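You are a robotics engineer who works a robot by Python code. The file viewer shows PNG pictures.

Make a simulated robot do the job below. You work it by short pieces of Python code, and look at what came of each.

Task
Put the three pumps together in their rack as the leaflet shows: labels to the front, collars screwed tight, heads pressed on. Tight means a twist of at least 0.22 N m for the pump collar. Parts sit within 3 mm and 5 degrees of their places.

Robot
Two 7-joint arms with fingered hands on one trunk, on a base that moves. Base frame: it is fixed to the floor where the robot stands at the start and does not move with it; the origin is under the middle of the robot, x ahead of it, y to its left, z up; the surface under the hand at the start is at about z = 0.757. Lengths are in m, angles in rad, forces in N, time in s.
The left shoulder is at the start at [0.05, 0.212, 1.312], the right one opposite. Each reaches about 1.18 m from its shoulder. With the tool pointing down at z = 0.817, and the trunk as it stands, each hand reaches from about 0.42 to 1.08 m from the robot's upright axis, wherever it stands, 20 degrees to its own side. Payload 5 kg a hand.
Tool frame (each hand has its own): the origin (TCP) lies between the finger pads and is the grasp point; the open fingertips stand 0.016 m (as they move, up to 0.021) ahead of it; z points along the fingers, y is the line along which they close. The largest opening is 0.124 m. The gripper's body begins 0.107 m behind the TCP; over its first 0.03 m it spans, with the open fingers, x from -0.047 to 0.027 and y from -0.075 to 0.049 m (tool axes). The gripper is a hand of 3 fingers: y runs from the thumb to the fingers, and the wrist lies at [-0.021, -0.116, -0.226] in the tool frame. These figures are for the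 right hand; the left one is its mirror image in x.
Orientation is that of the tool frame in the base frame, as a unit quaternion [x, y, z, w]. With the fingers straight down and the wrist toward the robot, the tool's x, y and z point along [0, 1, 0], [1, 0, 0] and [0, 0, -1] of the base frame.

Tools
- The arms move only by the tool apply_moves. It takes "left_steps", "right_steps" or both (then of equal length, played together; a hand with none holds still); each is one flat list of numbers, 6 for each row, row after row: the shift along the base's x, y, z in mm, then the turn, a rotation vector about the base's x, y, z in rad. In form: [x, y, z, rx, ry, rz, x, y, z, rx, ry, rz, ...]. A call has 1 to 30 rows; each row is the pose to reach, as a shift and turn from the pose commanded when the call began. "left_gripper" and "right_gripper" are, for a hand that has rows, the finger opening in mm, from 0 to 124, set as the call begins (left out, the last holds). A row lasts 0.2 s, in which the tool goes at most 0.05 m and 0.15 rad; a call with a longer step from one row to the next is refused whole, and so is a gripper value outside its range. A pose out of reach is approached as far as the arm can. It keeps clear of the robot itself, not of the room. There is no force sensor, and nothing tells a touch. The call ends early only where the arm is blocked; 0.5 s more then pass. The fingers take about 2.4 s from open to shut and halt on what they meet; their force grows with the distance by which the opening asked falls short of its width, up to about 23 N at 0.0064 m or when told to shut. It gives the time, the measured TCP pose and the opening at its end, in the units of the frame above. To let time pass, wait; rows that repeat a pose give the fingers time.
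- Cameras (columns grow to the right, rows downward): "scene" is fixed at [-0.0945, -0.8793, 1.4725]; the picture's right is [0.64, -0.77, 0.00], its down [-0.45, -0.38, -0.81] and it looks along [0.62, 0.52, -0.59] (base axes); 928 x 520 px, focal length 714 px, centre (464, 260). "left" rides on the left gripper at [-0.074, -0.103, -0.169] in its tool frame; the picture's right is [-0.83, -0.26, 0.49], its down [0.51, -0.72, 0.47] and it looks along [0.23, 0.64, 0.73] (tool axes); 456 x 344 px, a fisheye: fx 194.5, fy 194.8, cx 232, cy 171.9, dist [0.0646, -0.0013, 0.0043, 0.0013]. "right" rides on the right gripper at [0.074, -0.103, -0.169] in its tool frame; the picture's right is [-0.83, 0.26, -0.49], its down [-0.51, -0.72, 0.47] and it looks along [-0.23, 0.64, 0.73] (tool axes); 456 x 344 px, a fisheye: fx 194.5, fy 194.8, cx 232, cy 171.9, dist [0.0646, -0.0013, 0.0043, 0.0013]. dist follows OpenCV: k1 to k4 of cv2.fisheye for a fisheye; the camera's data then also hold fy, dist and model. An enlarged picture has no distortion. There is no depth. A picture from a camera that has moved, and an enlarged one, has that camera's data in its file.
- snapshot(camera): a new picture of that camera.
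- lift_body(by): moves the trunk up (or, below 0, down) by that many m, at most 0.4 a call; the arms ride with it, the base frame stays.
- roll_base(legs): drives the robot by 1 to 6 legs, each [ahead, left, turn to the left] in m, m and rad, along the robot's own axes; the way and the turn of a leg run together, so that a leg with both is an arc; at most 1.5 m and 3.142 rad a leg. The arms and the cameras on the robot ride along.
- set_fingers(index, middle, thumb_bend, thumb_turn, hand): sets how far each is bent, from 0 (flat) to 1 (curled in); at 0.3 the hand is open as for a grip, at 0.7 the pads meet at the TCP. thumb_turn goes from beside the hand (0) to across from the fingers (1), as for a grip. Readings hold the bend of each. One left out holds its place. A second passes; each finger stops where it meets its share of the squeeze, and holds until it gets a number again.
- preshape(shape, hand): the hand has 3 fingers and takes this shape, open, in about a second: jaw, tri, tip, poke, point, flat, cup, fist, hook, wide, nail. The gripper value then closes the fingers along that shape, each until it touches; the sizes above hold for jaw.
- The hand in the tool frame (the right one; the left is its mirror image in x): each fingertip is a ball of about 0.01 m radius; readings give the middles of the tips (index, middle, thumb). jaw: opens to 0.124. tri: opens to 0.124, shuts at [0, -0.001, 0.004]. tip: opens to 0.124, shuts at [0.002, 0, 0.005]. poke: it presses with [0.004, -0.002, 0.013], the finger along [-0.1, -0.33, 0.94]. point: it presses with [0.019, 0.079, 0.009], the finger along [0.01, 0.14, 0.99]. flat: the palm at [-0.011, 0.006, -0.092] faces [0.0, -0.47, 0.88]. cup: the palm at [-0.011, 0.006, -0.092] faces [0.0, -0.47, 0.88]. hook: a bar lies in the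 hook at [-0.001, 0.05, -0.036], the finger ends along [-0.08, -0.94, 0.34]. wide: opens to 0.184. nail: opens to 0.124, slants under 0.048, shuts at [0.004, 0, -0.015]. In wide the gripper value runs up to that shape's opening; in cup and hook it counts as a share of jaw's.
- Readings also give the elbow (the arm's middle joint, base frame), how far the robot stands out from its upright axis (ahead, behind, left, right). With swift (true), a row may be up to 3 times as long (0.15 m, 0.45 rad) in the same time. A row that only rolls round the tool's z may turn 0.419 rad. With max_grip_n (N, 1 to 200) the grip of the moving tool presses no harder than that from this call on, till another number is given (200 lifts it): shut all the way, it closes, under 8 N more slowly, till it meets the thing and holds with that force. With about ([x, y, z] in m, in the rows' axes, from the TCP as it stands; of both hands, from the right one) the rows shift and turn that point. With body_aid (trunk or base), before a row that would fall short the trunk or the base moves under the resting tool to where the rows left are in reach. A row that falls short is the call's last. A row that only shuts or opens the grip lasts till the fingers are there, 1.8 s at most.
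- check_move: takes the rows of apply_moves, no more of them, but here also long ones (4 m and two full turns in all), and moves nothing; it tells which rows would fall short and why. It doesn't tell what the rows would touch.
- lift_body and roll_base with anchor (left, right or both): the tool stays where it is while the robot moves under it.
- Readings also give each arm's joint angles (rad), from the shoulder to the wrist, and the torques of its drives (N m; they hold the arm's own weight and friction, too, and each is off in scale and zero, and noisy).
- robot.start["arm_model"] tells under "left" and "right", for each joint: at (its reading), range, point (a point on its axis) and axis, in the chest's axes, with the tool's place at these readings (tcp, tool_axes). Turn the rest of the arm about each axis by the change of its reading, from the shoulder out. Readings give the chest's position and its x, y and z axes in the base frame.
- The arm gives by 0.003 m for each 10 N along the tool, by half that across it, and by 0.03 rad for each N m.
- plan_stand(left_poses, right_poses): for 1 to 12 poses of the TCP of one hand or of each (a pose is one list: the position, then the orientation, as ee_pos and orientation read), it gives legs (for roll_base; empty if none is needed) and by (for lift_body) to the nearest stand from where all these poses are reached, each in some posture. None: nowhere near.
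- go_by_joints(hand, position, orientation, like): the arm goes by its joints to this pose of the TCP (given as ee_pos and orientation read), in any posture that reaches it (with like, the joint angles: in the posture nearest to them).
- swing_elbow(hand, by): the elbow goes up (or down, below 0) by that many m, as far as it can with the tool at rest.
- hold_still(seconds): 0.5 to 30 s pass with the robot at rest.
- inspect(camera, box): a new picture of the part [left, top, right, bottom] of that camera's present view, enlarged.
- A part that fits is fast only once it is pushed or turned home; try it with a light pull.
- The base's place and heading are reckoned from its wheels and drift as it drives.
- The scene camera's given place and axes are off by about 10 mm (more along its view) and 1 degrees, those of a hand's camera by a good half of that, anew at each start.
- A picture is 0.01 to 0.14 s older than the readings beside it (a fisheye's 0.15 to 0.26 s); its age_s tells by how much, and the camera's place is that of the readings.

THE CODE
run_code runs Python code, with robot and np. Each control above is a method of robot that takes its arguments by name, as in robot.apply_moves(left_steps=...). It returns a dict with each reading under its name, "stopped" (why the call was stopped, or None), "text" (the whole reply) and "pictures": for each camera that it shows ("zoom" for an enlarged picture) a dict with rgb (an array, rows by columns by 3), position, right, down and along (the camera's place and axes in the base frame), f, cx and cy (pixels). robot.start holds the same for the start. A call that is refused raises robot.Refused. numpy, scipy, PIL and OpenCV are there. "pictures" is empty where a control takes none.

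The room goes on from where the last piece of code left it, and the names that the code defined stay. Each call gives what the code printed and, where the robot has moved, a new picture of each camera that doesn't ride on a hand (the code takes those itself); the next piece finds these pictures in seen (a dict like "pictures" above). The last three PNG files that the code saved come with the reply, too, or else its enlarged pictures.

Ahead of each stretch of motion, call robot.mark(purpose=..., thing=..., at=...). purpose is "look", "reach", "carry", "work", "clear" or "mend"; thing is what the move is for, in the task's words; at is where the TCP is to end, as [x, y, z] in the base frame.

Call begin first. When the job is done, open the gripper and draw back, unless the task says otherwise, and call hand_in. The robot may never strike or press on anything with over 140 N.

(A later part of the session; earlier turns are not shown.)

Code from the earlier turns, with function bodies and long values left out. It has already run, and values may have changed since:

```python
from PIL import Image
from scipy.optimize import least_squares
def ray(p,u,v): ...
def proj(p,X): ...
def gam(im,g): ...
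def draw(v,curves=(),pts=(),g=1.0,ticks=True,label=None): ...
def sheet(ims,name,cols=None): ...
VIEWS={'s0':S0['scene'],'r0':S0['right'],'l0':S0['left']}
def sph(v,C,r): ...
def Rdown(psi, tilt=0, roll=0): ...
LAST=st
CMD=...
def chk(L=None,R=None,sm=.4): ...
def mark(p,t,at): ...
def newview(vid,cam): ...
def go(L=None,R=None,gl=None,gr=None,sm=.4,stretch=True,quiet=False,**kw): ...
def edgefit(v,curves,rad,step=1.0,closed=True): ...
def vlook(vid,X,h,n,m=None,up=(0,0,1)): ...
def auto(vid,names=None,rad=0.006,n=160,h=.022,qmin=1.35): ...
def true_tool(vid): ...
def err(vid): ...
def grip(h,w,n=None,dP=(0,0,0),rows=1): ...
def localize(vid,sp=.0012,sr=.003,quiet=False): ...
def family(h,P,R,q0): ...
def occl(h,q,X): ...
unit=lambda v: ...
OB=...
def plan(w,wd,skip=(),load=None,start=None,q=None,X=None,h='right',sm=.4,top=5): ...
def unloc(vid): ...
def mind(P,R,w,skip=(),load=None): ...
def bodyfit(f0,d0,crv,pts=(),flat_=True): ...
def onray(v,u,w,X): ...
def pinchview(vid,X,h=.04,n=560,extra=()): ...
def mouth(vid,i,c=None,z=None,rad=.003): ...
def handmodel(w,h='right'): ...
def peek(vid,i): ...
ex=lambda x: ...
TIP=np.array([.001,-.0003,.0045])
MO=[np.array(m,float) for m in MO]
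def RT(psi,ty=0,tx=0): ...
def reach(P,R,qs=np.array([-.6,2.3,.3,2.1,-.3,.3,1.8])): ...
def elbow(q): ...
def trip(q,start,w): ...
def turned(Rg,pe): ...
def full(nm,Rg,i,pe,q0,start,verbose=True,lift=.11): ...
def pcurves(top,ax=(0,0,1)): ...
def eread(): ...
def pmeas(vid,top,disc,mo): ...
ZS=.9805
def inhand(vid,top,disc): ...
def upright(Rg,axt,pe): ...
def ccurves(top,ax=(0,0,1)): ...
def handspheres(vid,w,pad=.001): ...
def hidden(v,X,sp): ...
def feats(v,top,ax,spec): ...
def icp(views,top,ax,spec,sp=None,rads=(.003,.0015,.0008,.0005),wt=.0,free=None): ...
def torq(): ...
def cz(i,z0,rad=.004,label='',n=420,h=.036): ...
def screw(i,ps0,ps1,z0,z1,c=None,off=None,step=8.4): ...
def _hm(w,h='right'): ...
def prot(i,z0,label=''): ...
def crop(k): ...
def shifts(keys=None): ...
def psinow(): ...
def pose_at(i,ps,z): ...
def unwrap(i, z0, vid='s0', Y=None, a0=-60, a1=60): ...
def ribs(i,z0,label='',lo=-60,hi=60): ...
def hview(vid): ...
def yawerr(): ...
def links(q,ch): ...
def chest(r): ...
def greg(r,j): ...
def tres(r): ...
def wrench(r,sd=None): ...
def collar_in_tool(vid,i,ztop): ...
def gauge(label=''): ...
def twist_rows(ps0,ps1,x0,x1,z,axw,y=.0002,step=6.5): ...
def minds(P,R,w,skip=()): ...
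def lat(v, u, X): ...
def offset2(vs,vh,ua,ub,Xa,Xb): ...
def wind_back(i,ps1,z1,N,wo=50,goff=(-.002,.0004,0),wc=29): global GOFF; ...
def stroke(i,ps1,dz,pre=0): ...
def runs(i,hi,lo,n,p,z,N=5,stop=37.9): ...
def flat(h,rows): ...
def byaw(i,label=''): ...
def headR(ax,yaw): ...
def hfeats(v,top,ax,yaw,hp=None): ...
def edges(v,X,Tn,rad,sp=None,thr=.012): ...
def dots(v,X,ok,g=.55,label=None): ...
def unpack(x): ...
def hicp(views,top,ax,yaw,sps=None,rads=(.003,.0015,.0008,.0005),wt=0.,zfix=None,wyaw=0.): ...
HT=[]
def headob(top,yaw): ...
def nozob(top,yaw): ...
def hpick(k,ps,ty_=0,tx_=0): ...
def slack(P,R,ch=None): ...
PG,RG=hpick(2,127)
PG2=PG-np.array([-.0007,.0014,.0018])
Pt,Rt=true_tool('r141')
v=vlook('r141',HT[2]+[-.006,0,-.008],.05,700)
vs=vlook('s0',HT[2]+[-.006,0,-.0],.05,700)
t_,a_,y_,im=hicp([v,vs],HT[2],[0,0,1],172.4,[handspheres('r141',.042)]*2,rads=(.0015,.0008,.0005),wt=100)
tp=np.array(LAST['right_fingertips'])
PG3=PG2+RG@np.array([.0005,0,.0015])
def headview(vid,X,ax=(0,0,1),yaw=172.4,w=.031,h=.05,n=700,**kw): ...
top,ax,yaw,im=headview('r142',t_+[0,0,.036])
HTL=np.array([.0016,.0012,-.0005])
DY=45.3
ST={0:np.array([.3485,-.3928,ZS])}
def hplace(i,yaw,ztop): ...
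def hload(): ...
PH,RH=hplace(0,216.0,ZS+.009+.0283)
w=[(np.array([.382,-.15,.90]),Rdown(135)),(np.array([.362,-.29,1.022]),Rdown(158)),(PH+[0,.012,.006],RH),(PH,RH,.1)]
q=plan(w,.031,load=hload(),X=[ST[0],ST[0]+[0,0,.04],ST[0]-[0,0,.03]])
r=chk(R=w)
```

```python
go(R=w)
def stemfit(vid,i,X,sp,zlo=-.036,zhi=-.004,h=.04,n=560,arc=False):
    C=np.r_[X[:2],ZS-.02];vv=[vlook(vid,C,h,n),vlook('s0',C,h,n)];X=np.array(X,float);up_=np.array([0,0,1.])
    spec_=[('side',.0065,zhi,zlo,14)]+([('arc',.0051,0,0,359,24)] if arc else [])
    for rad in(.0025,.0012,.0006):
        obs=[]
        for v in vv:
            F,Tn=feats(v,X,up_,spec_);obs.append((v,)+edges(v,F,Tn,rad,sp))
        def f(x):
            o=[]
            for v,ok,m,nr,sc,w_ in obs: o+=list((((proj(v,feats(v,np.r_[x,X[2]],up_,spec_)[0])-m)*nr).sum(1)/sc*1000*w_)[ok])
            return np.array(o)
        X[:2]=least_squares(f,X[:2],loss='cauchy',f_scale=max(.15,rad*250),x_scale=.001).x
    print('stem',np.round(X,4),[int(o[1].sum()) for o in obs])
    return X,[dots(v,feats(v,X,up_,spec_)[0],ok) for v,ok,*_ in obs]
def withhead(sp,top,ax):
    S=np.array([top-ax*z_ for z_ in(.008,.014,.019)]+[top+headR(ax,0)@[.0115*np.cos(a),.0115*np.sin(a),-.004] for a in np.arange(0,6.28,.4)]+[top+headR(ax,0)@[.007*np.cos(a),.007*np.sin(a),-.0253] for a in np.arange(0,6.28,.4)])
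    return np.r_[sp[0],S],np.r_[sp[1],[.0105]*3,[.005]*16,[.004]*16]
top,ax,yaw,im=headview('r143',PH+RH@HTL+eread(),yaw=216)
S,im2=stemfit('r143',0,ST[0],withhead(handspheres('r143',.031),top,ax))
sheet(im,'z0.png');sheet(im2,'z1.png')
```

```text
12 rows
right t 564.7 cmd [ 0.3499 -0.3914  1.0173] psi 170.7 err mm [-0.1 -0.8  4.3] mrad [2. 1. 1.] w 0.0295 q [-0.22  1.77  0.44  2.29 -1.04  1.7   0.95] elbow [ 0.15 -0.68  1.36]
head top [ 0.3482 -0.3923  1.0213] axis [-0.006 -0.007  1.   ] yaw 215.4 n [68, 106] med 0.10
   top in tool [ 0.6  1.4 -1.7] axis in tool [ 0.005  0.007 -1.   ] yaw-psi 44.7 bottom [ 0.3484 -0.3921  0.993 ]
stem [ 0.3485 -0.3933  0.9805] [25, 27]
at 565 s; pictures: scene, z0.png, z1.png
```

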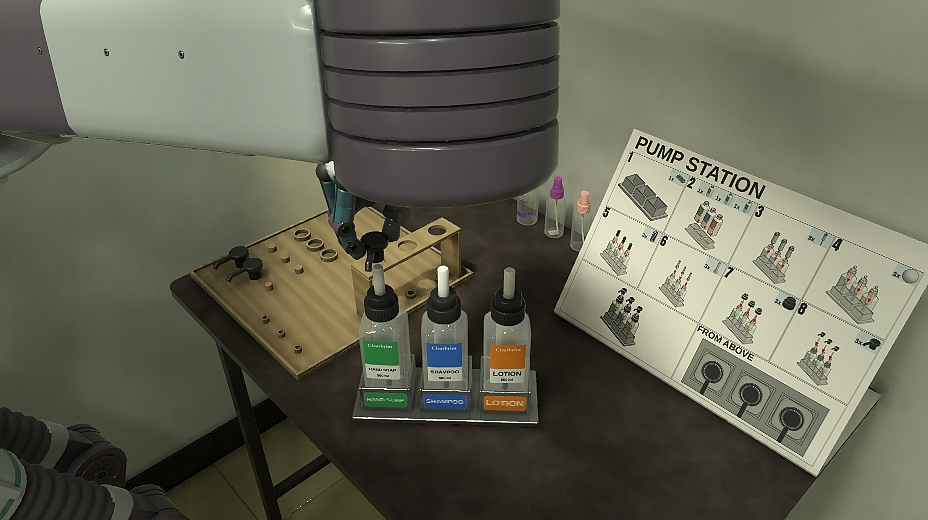

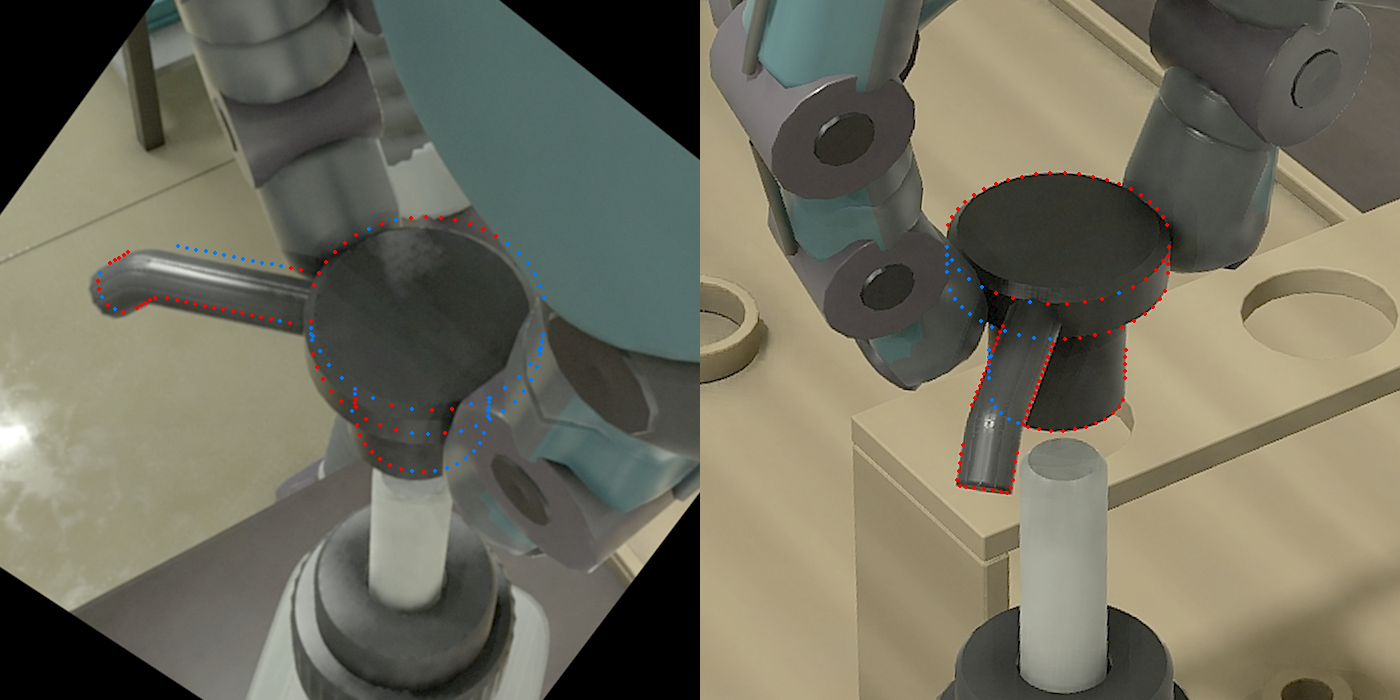

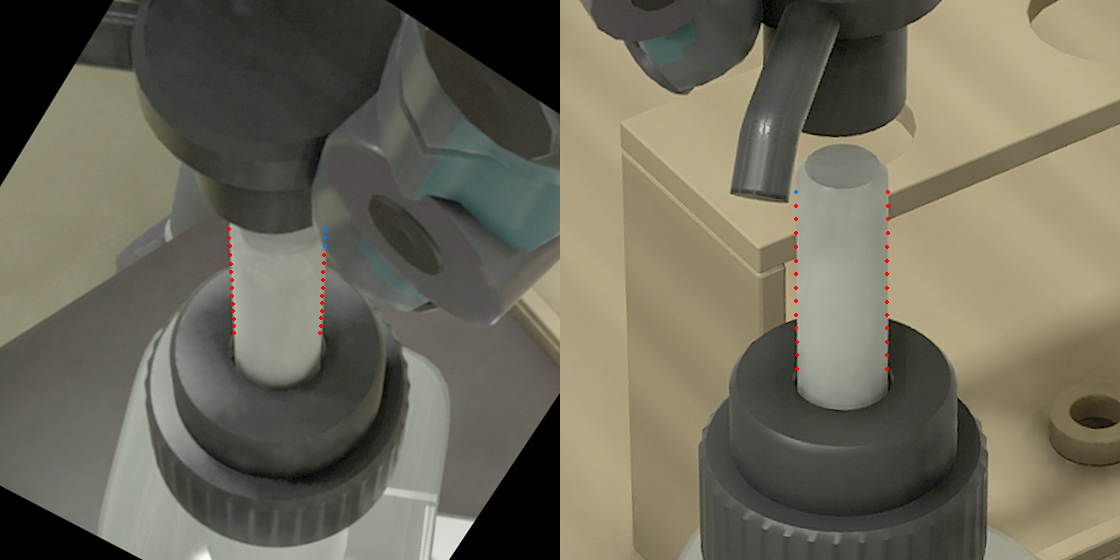

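```python
def hicp(views,top,ax,yaw,sps=None,rads=(.003,.002,.0012,.0008,.0005),wt=0.,zfix=None,wyaw=0.,dz=0.):
    top=np.array(top,float);ax=unit(np.array(ax,float));ax0=ax.copy();y0=yaw;sps=sps or [None]*len(views);ez=np.array([0,0,1.])
    hz=lambda v,d:ez*d*(v['cam']!='scene')
    for rad in rads:
        obs=[]
        for v,sp in zip(views,sps):
            tp=top+hz(v,dz);X,Tn,kd=hfeats(v,tp,ax,yaw);ok,m,nr,sc,w_=edges(v,X,Tn,rad,sp);Rh=headR(ax,yaw)
            S=np.array([tp+Rh@[x_,0,-.005] for x_ in np.arange(.02,.042,.003)]+[tp+Rh@[.043,0,-.009]]);ok&=~(hidden(v,X,(S,np.full(len(S),.0045)))&(kd==0))
            S=np.array([tp+Rh@[.0115*np.cos(a),.0115*np.sin(a),-.004] for a in np.arange(0,6.28,.4)]+[tp+Rh@[0,0,-.004]]);Xs=X+unit(v['position']-tp)*.008
            low=((X-tp)@Rh[:,2]<-.01)&(kd==0);ok&=~(hidden(v,Xs,(S,np.r_[np.full(len(S)-1,.0045),.007]))&(low|(kd==1)))
            obs.append((v,ok,m,nr,sc,w_))
        def f(x):
            a=unit(np.r_[x[3:5],1]);o=[]
            for v,ok,m,nr,sc,w_ in obs:
                X,_,_=hfeats(v,x[:3]+hz(v,x[6]),a,x[5]);o+=list((((proj(v,X)-m)*nr).sum(1)/sc*1000*w_)[ok])
            return np.r_[o,wt*(x[3:5]-ax0[:2]/ax0[2]),0 if zfix is None else (x[2]-zfix)*1e4,wyaw*(x[5]-y0),x[6]*20]
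        s_=least_squares(f,np.r_[top,ax[:2]/ax[2],yaw,dz],loss='cauchy',f_scale=max(.15,rad*300),x_scale=[.001]*3+[.03]*2+[1.,.001]);top=s_.x[:3];ax=unit(np.r_[s_.x[3:5],1]);yaw=s_.x[5];dz=s_.x[6]
    ims=[dots(v,hfeats(v,top+hz(v,dz),ax,yaw)[0],ok) for v,ok,*_ in obs]
    print('head top',np.round(top,4),'axis',np.round(ax,3),'yaw %.1f'%yaw,'dz %.1f'%(dz*1000),'n',[int(o[1].sum()) for o in obs],'med %.2f'%np.median(np.abs(s_.fun)))
    global HDZ;HDZ=dz
    return top,ax,yaw,ims
def headview(vid,X,ax=(0,0,1),yaw=172.4,w=.031,h=.05,n=700,**kw):
    # X: where the readings put the head's top; the scene camera finds it near there
    if vid not in VIEWS: newview(vid,'right')
    Rh=headR(ax,yaw);C=np.array(X)+Rh@[.010,0,-.014]
    v=vlook(vid,C,h,n);vs=vlook('s0',C,h,n);sp=handspheres(vid,w);X=np.array(X,float);Xs=[]
    for u in(v,vs):
        F,Tn,kd=hfeats(u,X,ax,yaw);m=~hidden(u,F,sp);cur=[np.array([a-1e-4*t,a+1e-4*t]) for a,t in zip(F[m],Tn[m])]
        d,q=edgefit(u,cur,.005/h*n/2,step=1.5);r_=ray(u,*(proj(u,X)+d));o=u['position'];hd=unit(np.r_[(X-o)[:2],0]);Xs.append((o+r_*((X-o)@hd)/(r_@hd),np.cross(hd,[0,0,1.]),hd,r_))
    xy=np.linalg.solve([x[1][:2] for x in Xs],[x[1]@x[0] for x in Xs]);zz=[x[0][2]+(np.r_[xy,0]-x[0])@x[2]*x[3][2]/(x[3]@x[2]) for x in Xs]
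    t_,a_,y_,im=hicp([v,vs],np.r_[xy,zz[1]],ax,yaw,[sp,sp],dz=zz[0]-zz[1],rads=(.002,.0012,.0008,.0005),**kw);Pt,Rt=true_tool(vid)
    print('   top in tool',np.round((t_+[0,0,HDZ]-Pt)@Rt*1000,1),'axis in tool',np.round(a_@Rt,3),'yaw-psi %.1f'%(y_-psinow()),'bottom',np.round(t_-.0283*a_,4))
    return t_,a_,y_,im
top,ax,yaw,im=headview('r143',PH+RH@HTL+eread(),yaw=216)
sheet(im,'z0.png');print('offset stem-bottom',np.round((S-(top-.0283*ax))*1000,1))
```

```text
head top [ 0.3476 -0.3931  1.0222] axis [0.013 0.    1.   ] yaw 215.5 dz -3.0 n [103, 106] med 0.08
   top in tool [1.5 1.8 0.4] axis in tool [-0.006 -0.011 -1.   ] yaw-psi 44.8 bottom [ 0.3473 -0.3931  0.9939]
offset stem-bottom [  1.3  -0.2 -13.4]
at 565 s; pictures: z0.png
```

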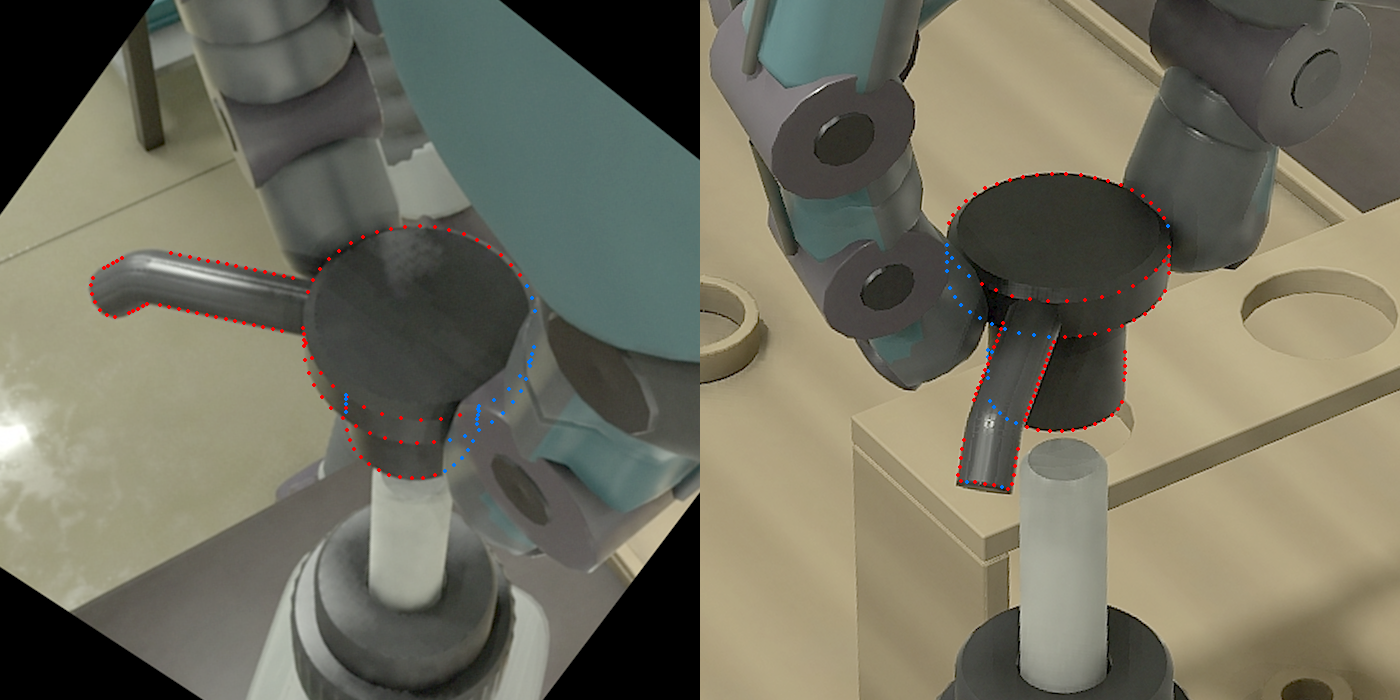

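```python
P,R=CMD['right'];d=S-(top-.0283*ax);R2=Rdown(psinow()+.5)
go(R=[(P+[d[0],d[1],d[2]+.0025],R2,.04)]);gauge('above')
top,ax,yaw,im=headview('r144',top+[d[0],d[1],d[2]+.0025],yaw=216)
S,im2=stemfit('r144',0,S,withhead(handspheres('r144',.031),top+[0,0,HDZ/2],ax),zhi=-.012)
print('offset stem-bottom',np.round((S-(top-.0283*ax))*1000,1))
sheet(im,'z0.png');sheet(im2,'z1.png')
```

```text
4 rows
right t 565.7 cmd [ 0.3512 -0.3916  1.0064] psi 171.2 err mm [1.7 0.3 3.7] mrad [2. 4. 6.] w 0.0295 q [-0.26  1.8   0.44  2.28 -1.05  1.66  0.92] elbow [ 0.16 -0.68  1.36]
   above Mz -0.05 F tool [0.8 0.3 0.1] yaw lag 6.3 tips [[0.0017, 0.0224, 0.004], [-0.0123, -0.0029, -0.0711], [-0.0002, -0.0239, 0.0029]] eread [1.7 0.3 3.7]
head top [ 0.35  -0.393  1.011] axis [0.011 0.    1.   ] yaw 215.9 dz -3.1 n [102, 106] med 0.07
   top in tool [1.3 2.4 1.4] axis in tool [-0.005 -0.007 -1.   ] yaw-psi 44.7 bottom [ 0.3497 -0.393   0.9827]
stem [ 0.3487 -0.393   0.9805] [25, 28]
offset stem-bottom [-1.1 -0.  -2.2]
at 566 s; pictures: scene, z0.png, z1.png
```

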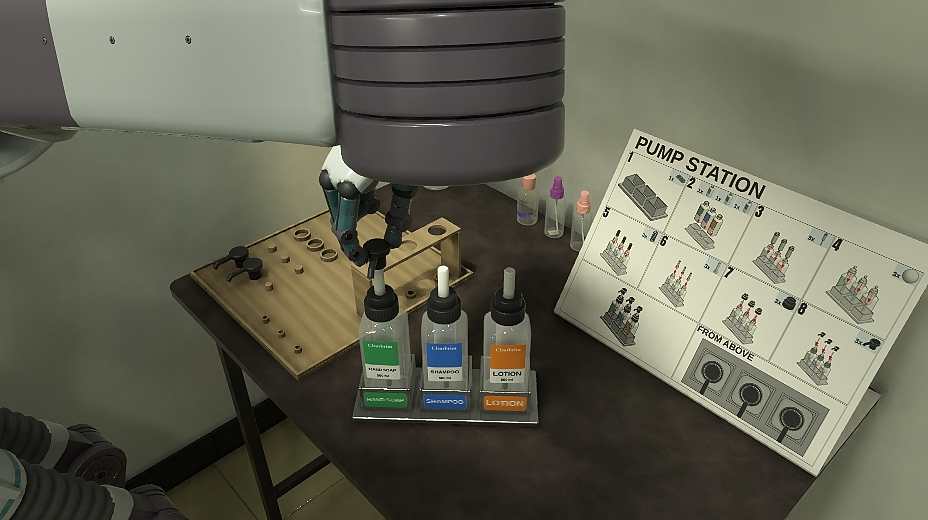

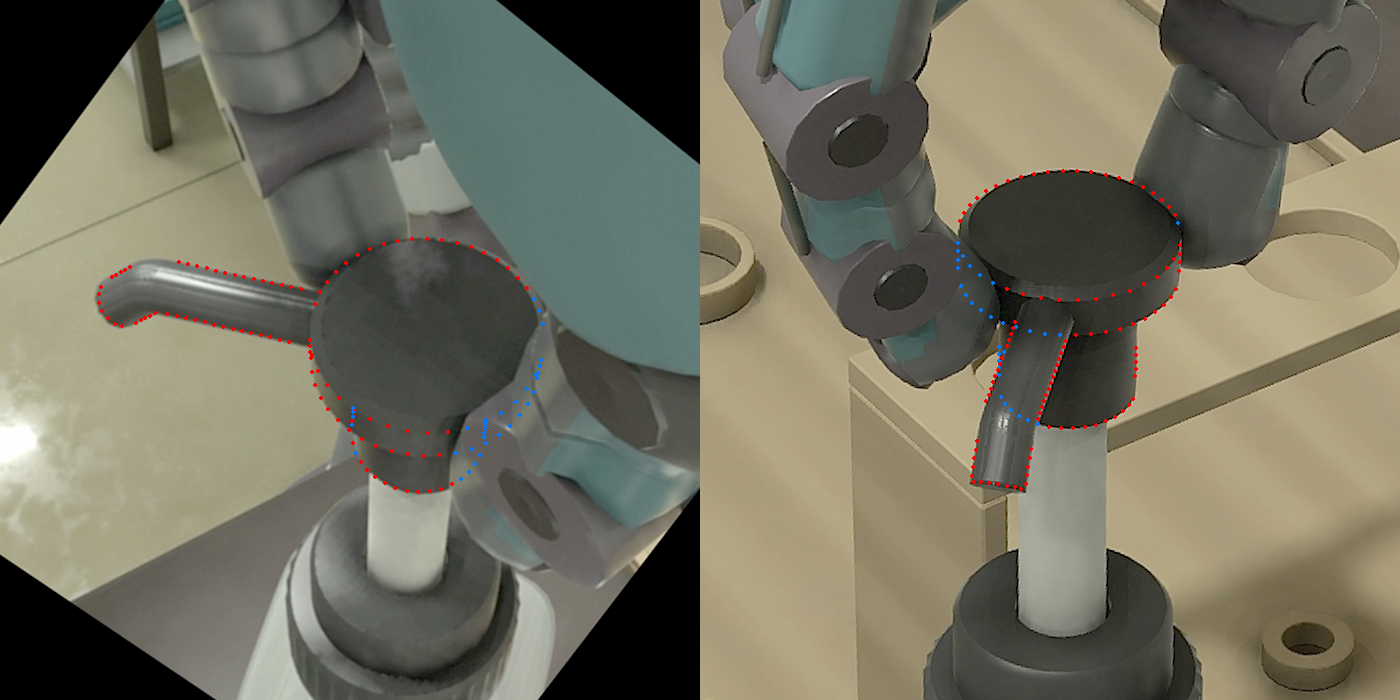

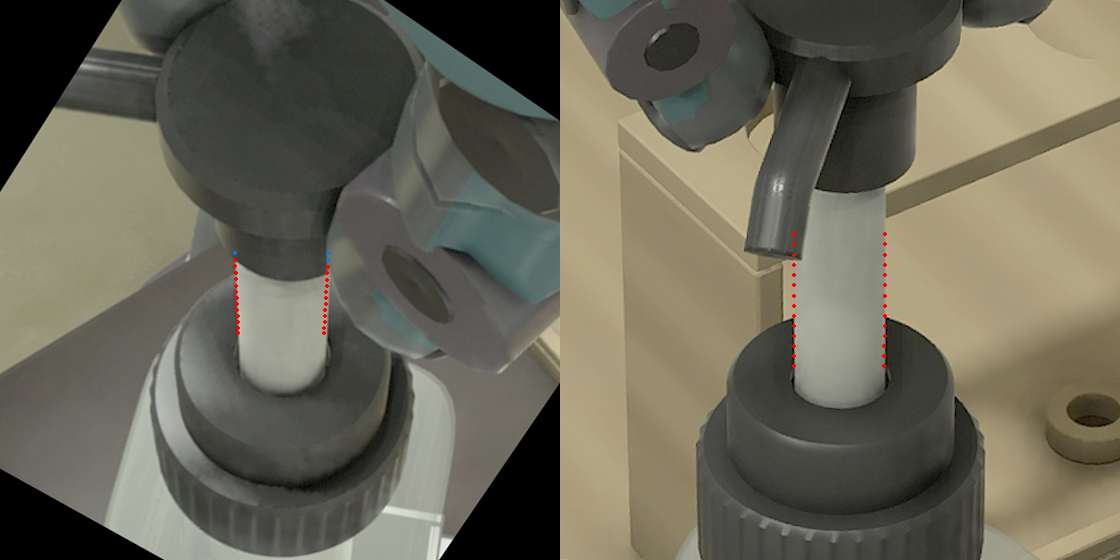

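```python
P,R=CMD['right'];Pa=P+[-.0008,0,-.0005]
go(R={'rows':[(Pa,R),(Pa+[0,0,-.002],R),(Pa+[0,0,-.005],R),(Pa+[0,0,-.008],R)]});gauge('entering')
top,ax,yaw,im=headview('r145',top+[-.001,0,-.0085],yaw=216)
sheet(im,'z0.png')
```

```text
4 rows
right t 566.8 cmd [ 0.3504 -0.3916  0.9979] psi 171.2 err mm [ 0.4 -0.2  2.7] mrad [2. 4. 6.] w 0.0295 q [-0.27  1.8   0.43  2.28 -1.07  1.65  0.92] elbow [ 0.16 -0.68  1.36]
   entering Mz -0.05 F tool [-0.2  0.2  4.1] yaw lag 6.3 tips [[0.0017, 0.0224, 0.004], [-0.0123, -0.0029, -0.0711], [-0.0002, -0.0239, 0.0029]] eread [ 0.4 -0.2  2.7]
head top [ 0.3485 -0.393   1.0039] axis [0.016 0.017 1.   ] yaw 216.1 dz -3.3 n [103, 108] med 0.08
   top in tool [ 1.6  1.8 -0. ] axis in tool [-0.021 -0.011 -1.   ] yaw-psi 44.9 bottom [ 0.3481 -0.3935  0.9756]
at 567 s; pictures: scene, z0.png
```

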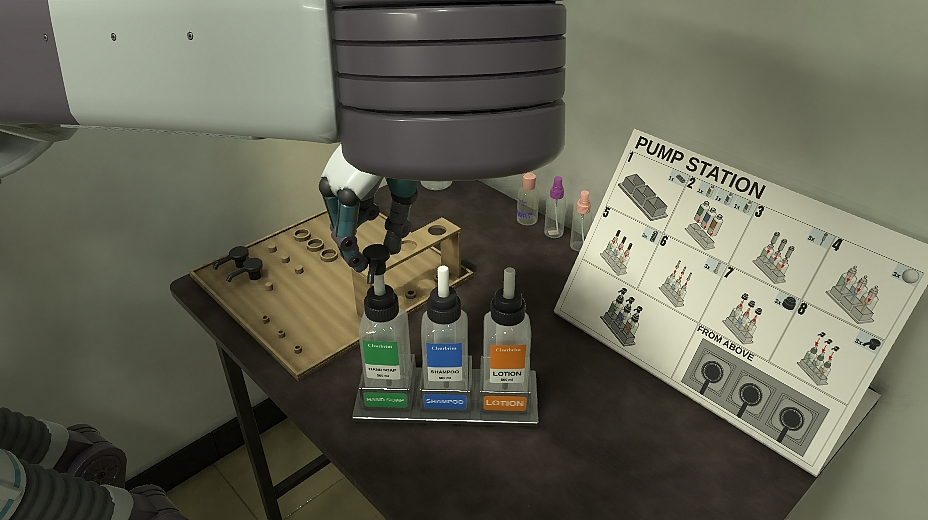

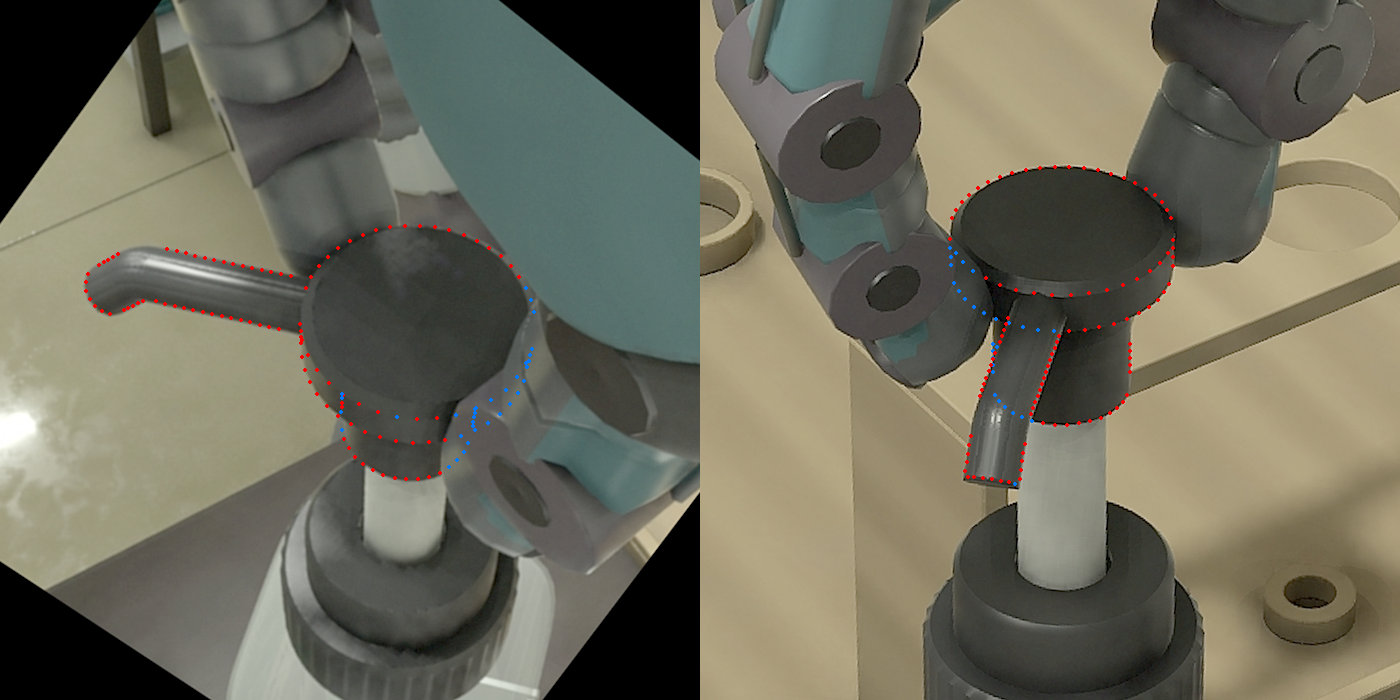

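```python
P,R=CMD['right']
mark('work','pump head for the hand soap',P-[0,0,.025])
go(R={'rows':[(P+[0,0,-z_],R) for z_ in(0,.002,.004,.006)]},max_grip_n=16);gauge('pressing')
top,ax,yaw,im=headview('r146',top+[0,0,-.0055],yaw=216)
sheet(im,'z0.png')
```

```text
4 rows
right t 567.9 cmd [ 0.3504 -0.3916  0.9919] psi 171.2 err mm [0.4 0.8 6.7] mrad [2. 4. 6.] w 0.0282 q [-0.27  1.8   0.43  2.28 -1.07  1.64  0.92] elbow [ 0.16 -0.67  1.36]
   pressing Mz 0.02 F tool [ 0.3  0.5 11.2] yaw lag 6.3 tips [[0.0019, 0.0229, 0.0048], [-0.0123, -0.0029, -0.0711], [0.0001, -0.0232, 0.0026]] eread [0.4 0.8 6.7]
head top [ 0.3474 -0.3934  1.0014] axis [-0.007  0.011  1.   ] yaw 215.3 dz -2.6 n [106, 109] med 0.08
   top in tool [ 1.7  2.4 -0.4] axis in tool [-0.012  0.01  -1.   ] yaw-psi 44.1 bottom [ 0.3476 -0.3937  0.9731]
at 568 s; pictures: scene, z0.png
```

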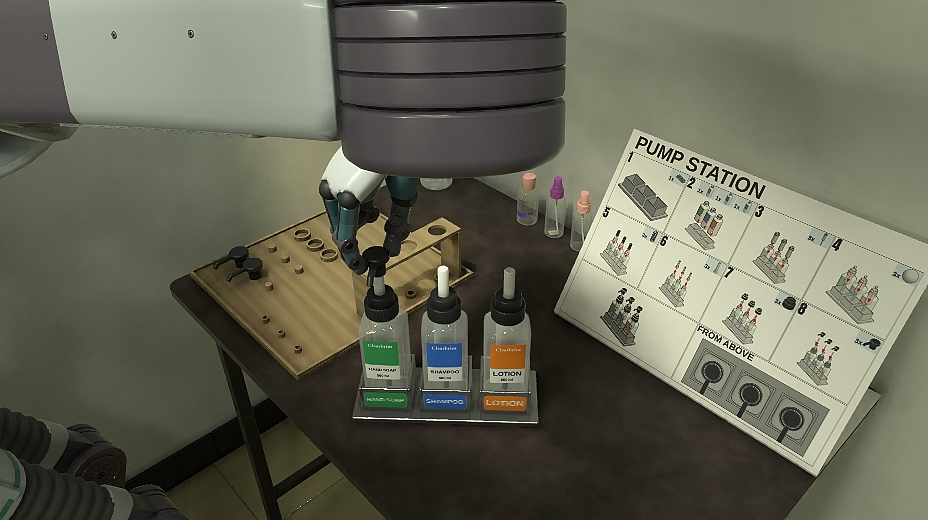

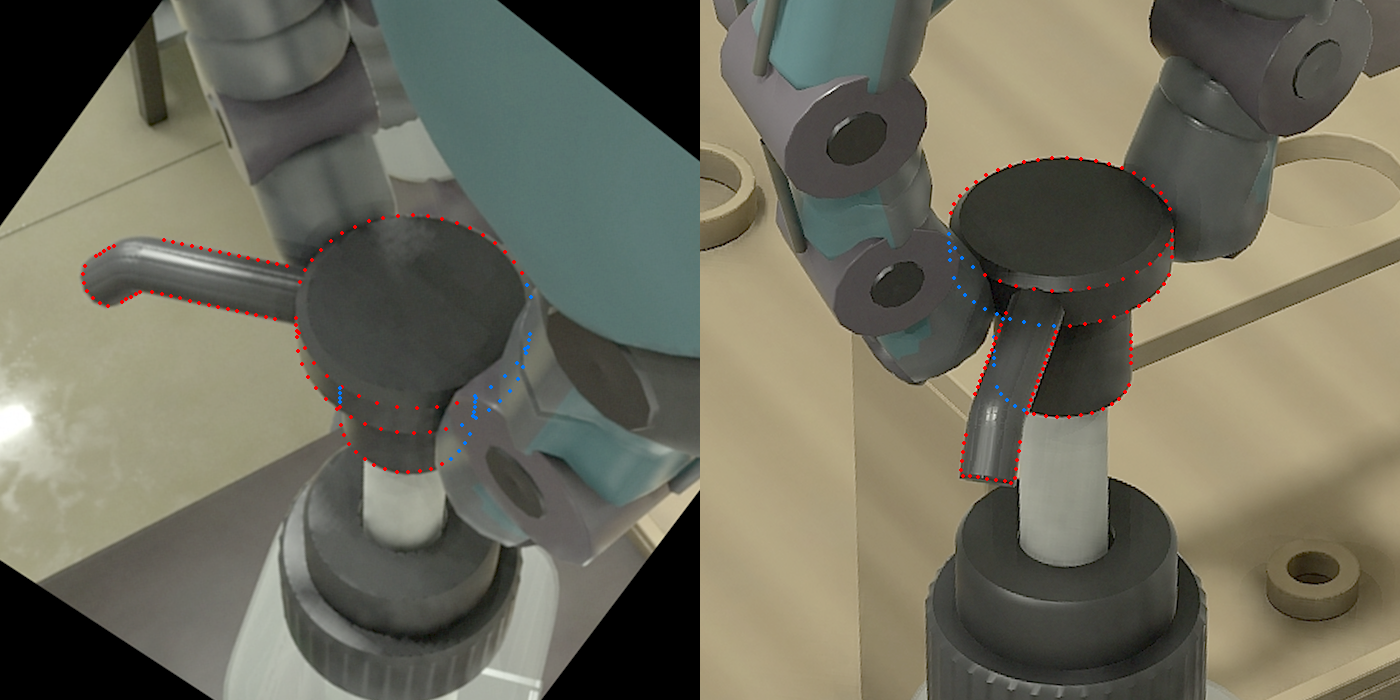

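```python
a=robot.inspect(camera='scene',box=[590,280,660,355])['pictures']['zoom']['rgb'];b=robot.inspect(camera='scene',box=[785,320,890,400])['pictures']['zoom']['rgb']
sheet([Image.fromarray(gam(x,.8)).resize((x.shape[1]*3//2,x.shape[0]*3//2),Image.BICUBIC) for x in(a,b)],'z0.png')
```

```text
at 568 s; pictures: none, as the robot has not moved
```

```python
print(a.shape,b.shape)
Image.fromarray(gam(a,.7)).resize((a.shape[1]*2,a.shape[0]*2),Image.BICUBIC).save('lf1.png');Image.fromarray(gam(b,.7)).resize((b.shape[1]*3//2,b.shape[0]*3//2),Image.BICUBIC).save('lf2.png')
```

```text
(520, 928, 3) (520, 928, 3)
at 568 s; pictures: lf1.png, lf2.png
```

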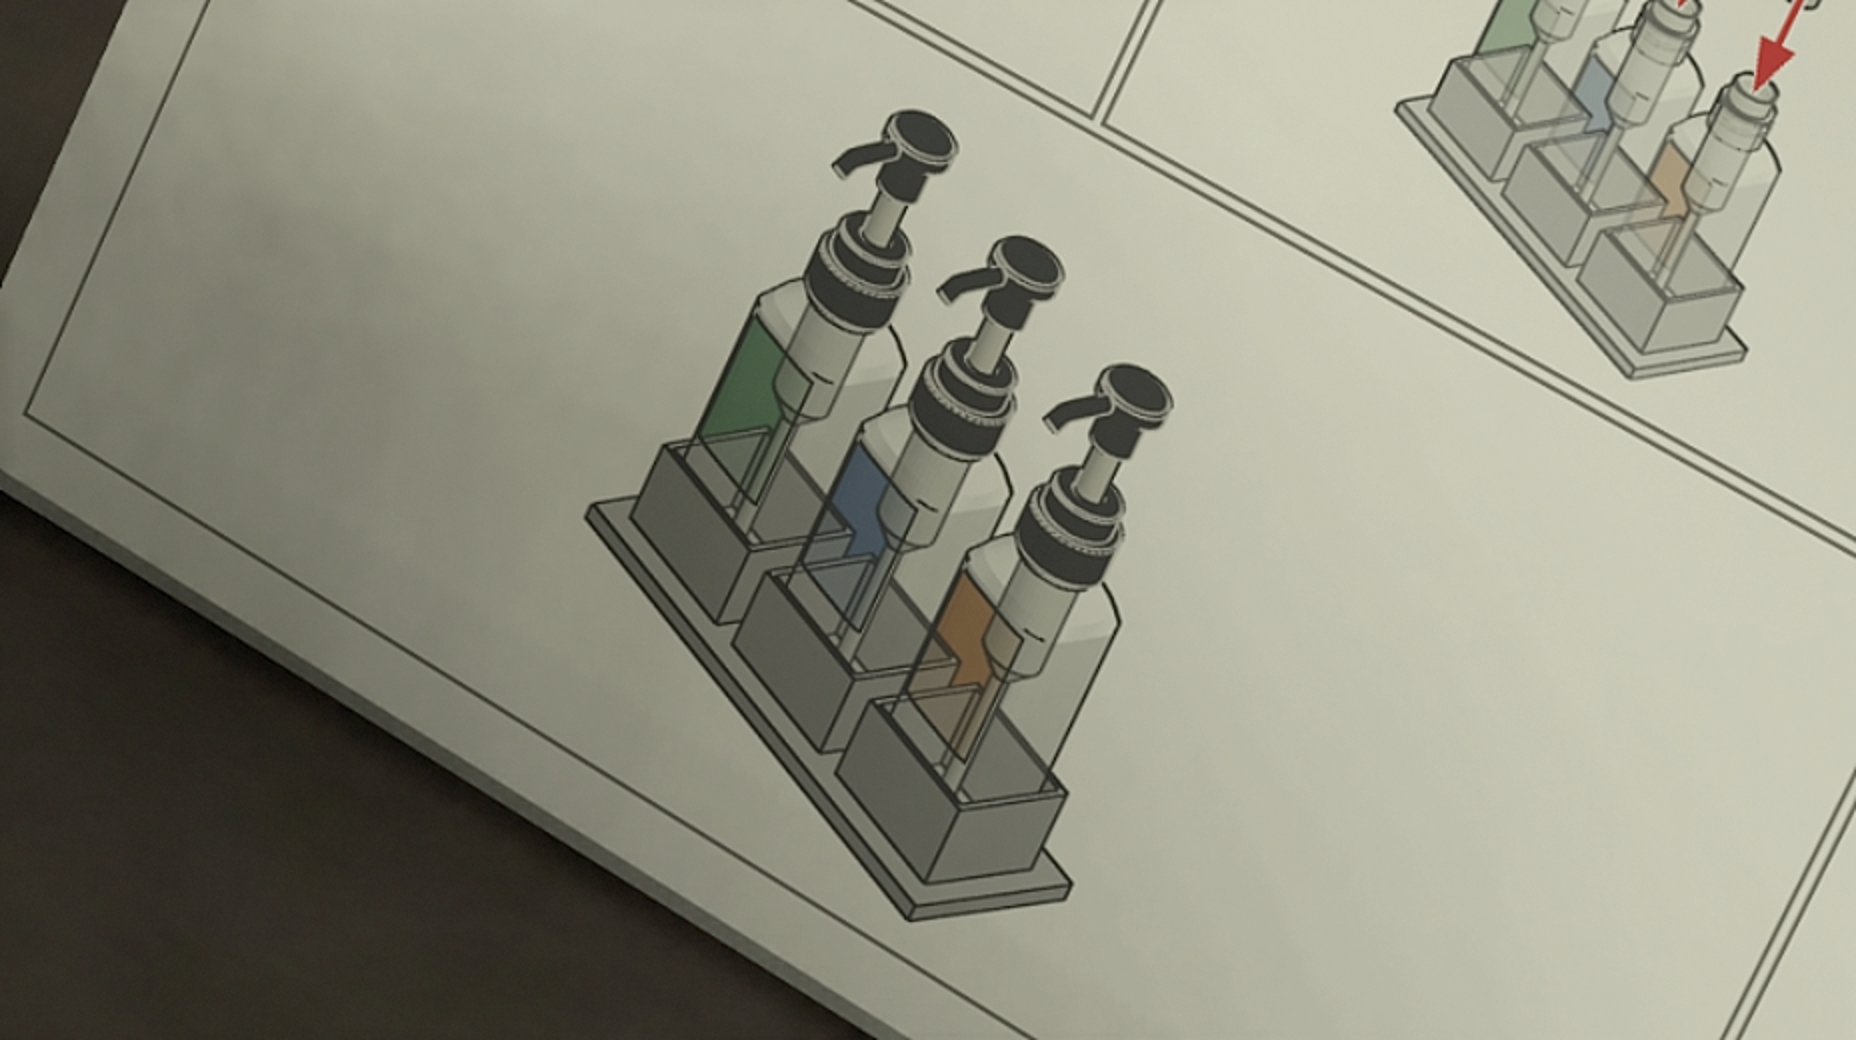

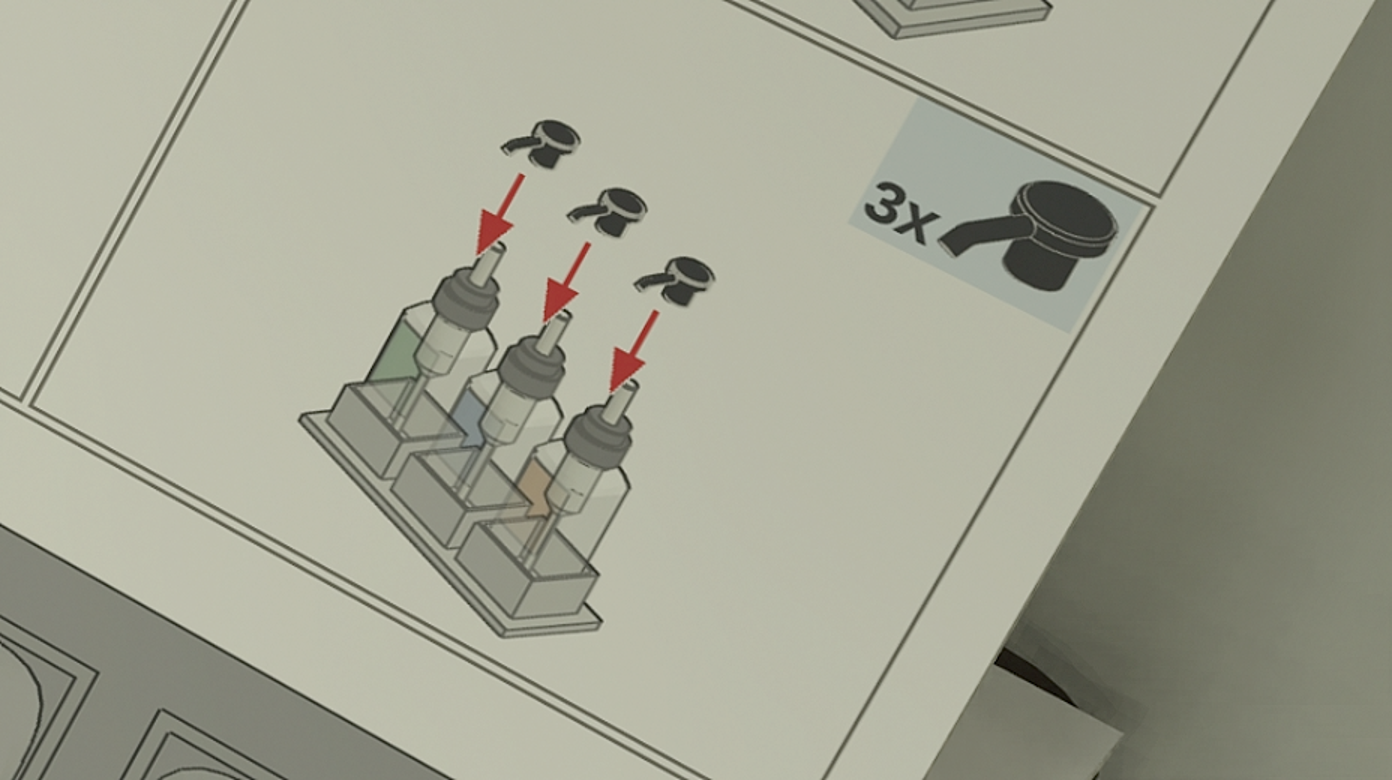

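```python
P,R=CMD['right']
go(R={'rows':[(P+[0,0,-z_],R) for z_ in(0,.0017,.0034,.005)]},max_grip_n=200);gauge('pressing')
top,ax,yaw,im=headview('r147',top+[0,0,-.003],yaw=216)
sheet(im,'hd0.png')
```

```text
4 rows
right t 569.4 cmd [ 0.3504 -0.3916  0.9869] psi 171.2 err mm [-0.9  0.8  5.7] mrad [2. 1. 4.] w 0.0277 q [-0.28  1.8   0.42  2.28 -1.08  1.63  0.92] elbow [ 0.16 -0.67  1.36]
   pressing Mz 0.03 F tool [-0.1  0.8 12.2] yaw lag 3.5 tips [[0.0019, 0.0229, 0.0048], [-0.0123, -0.0029, -0.0711], [0.0008, -0.0229, 0.0028]] eread [-0.9  0.8  5.7]
head top [ 0.3479 -0.392   0.996 ] axis [-0.007  0.014  1.   ] yaw 214.5 dz -2.3 n [107, 107] med 0.08
   top in tool [1.7 2.9 0. ] axis in tool [-0.016  0.009 -1.   ] yaw-psi 43.3 bottom [ 0.3481 -0.3924  0.9677]
at 570 s; pictures: scene, hd0.png
```

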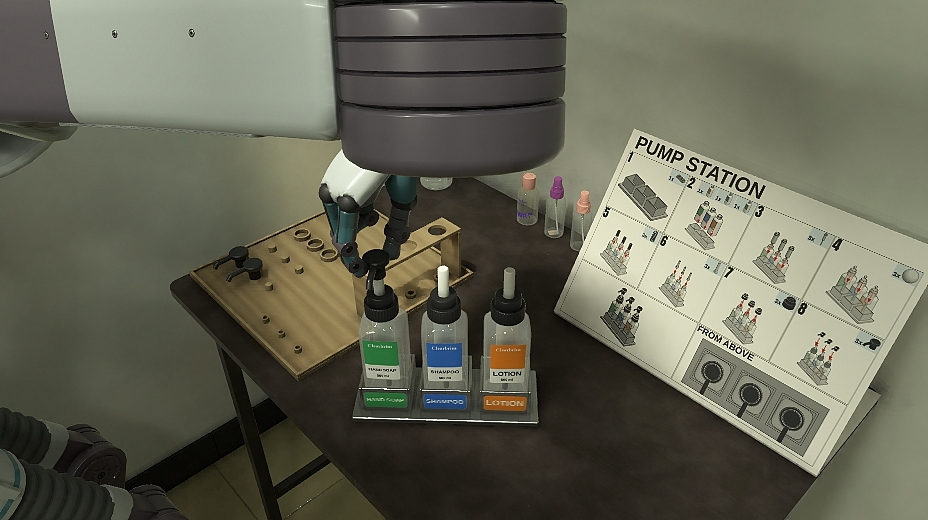

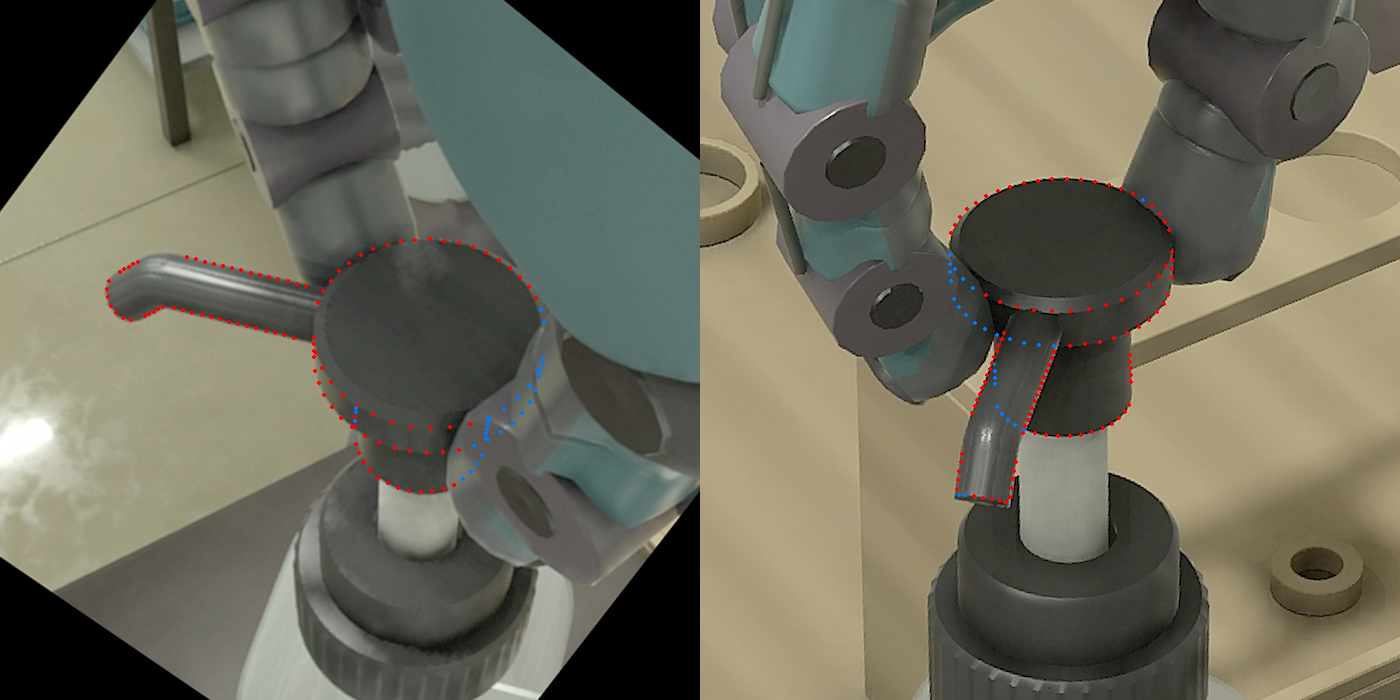

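```python
P,R=CMD['right'];ps=psinow()
go(R={'rows':[(P+[0,-.0004*t,-.005*t],Rdown(ps+1.3*t)) for t in(.34,.67,1)]});gauge('pressing')
top,ax,yaw,im=headview('r148',top+[0,0,-.004],yaw=216)
sheet(im,'hd0.png')
```

```text
3 rows
right t 570.4 cmd [ 0.3504 -0.392   0.9819] psi 172.5 err mm [0.5 1.8 9.9] mrad [-3.  0. -1.] w 0.0291 q [-0.29  1.81  0.42  2.28 -1.09  1.63  0.9 ] elbow [ 0.16 -0.67  1.36]
   pressing Mz 0.07 F tool [-0.5  0.8 24.1] yaw lag -0.7 tips [[0.0028, 0.0219, 0.0038], [-0.0123, -0.0029, -0.0711], [0.0008, -0.0229, 0.0028]] eread [0.5 1.8 9.9]
head top [ 0.3482 -0.3926  0.9961] axis [-0.001  0.012  1.   ] yaw 215.0 dz -0.7 n [105, 110] med 0.07
   top in tool [ 2.1  1.8 -2.4] axis in tool [-0.012  0.003 -1.   ] yaw-psi 42.5 bottom [ 0.3482 -0.3929  0.9678]
at 571 s; pictures: scene, hd0.png
```

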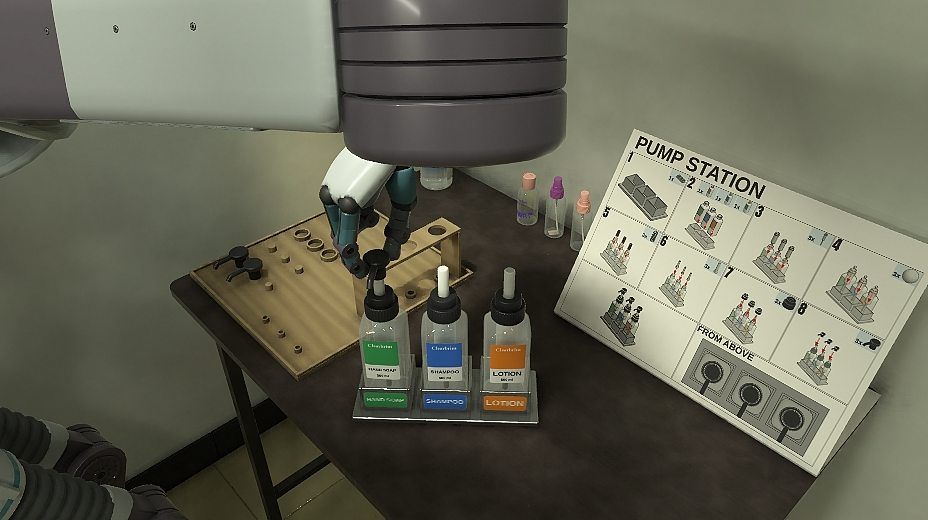

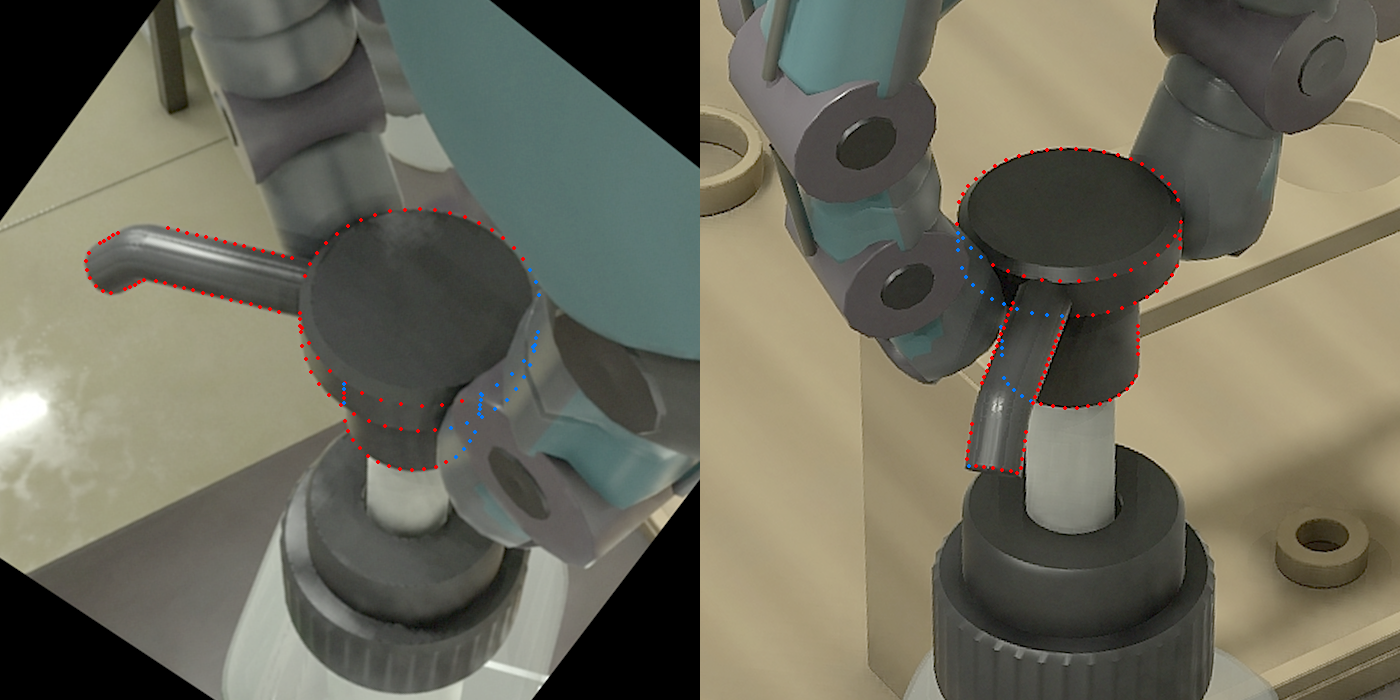

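```python
P,R=CMD['right']
go(R={'rows':[(P+[0,0,z_],R) for z_ in(.004,.0078)]});gauge('eased')
top,ax,yaw,im=headview('r149',top,yaw=215);y,im2=byaw(0)
sheet(im,'hd0.png')
```

```text
2 rows
right t 572.2 cmd [ 0.3504 -0.392   0.9897] psi 172.5 err mm [0.6 0.6 4.6] mrad [-1.  2. -1.] w 0.028 q [-0.28  1.81  0.42  2.28 -1.08  1.63  0.9 ] elbow [ 0.16 -0.67  1.36]
   eased Mz -0.02 F tool [ 0.3 -0.4  1.9] yaw lag -0.7 tips [[0.002, 0.0227, 0.0055], [-0.0123, -0.0029, -0.0711], [0.0003, -0.0234, 0.0023]] eread [0.6 0.6 4.6]
head top [ 0.3485 -0.3928  0.9965] axis [-0.008  0.007  1.   ] yaw 214.6 dz -2.1 n [104, 107] med 0.07
   top in tool [ 1.9  2.  -1.6] axis in tool [-0.007  0.01  -1.   ] yaw-psi 42.1 bottom [ 0.3487 -0.393   0.9682]
   bottle 0  yaw -1.7 side 1.3 back 2.6
at 572 s; pictures: scene, hd0.png
```

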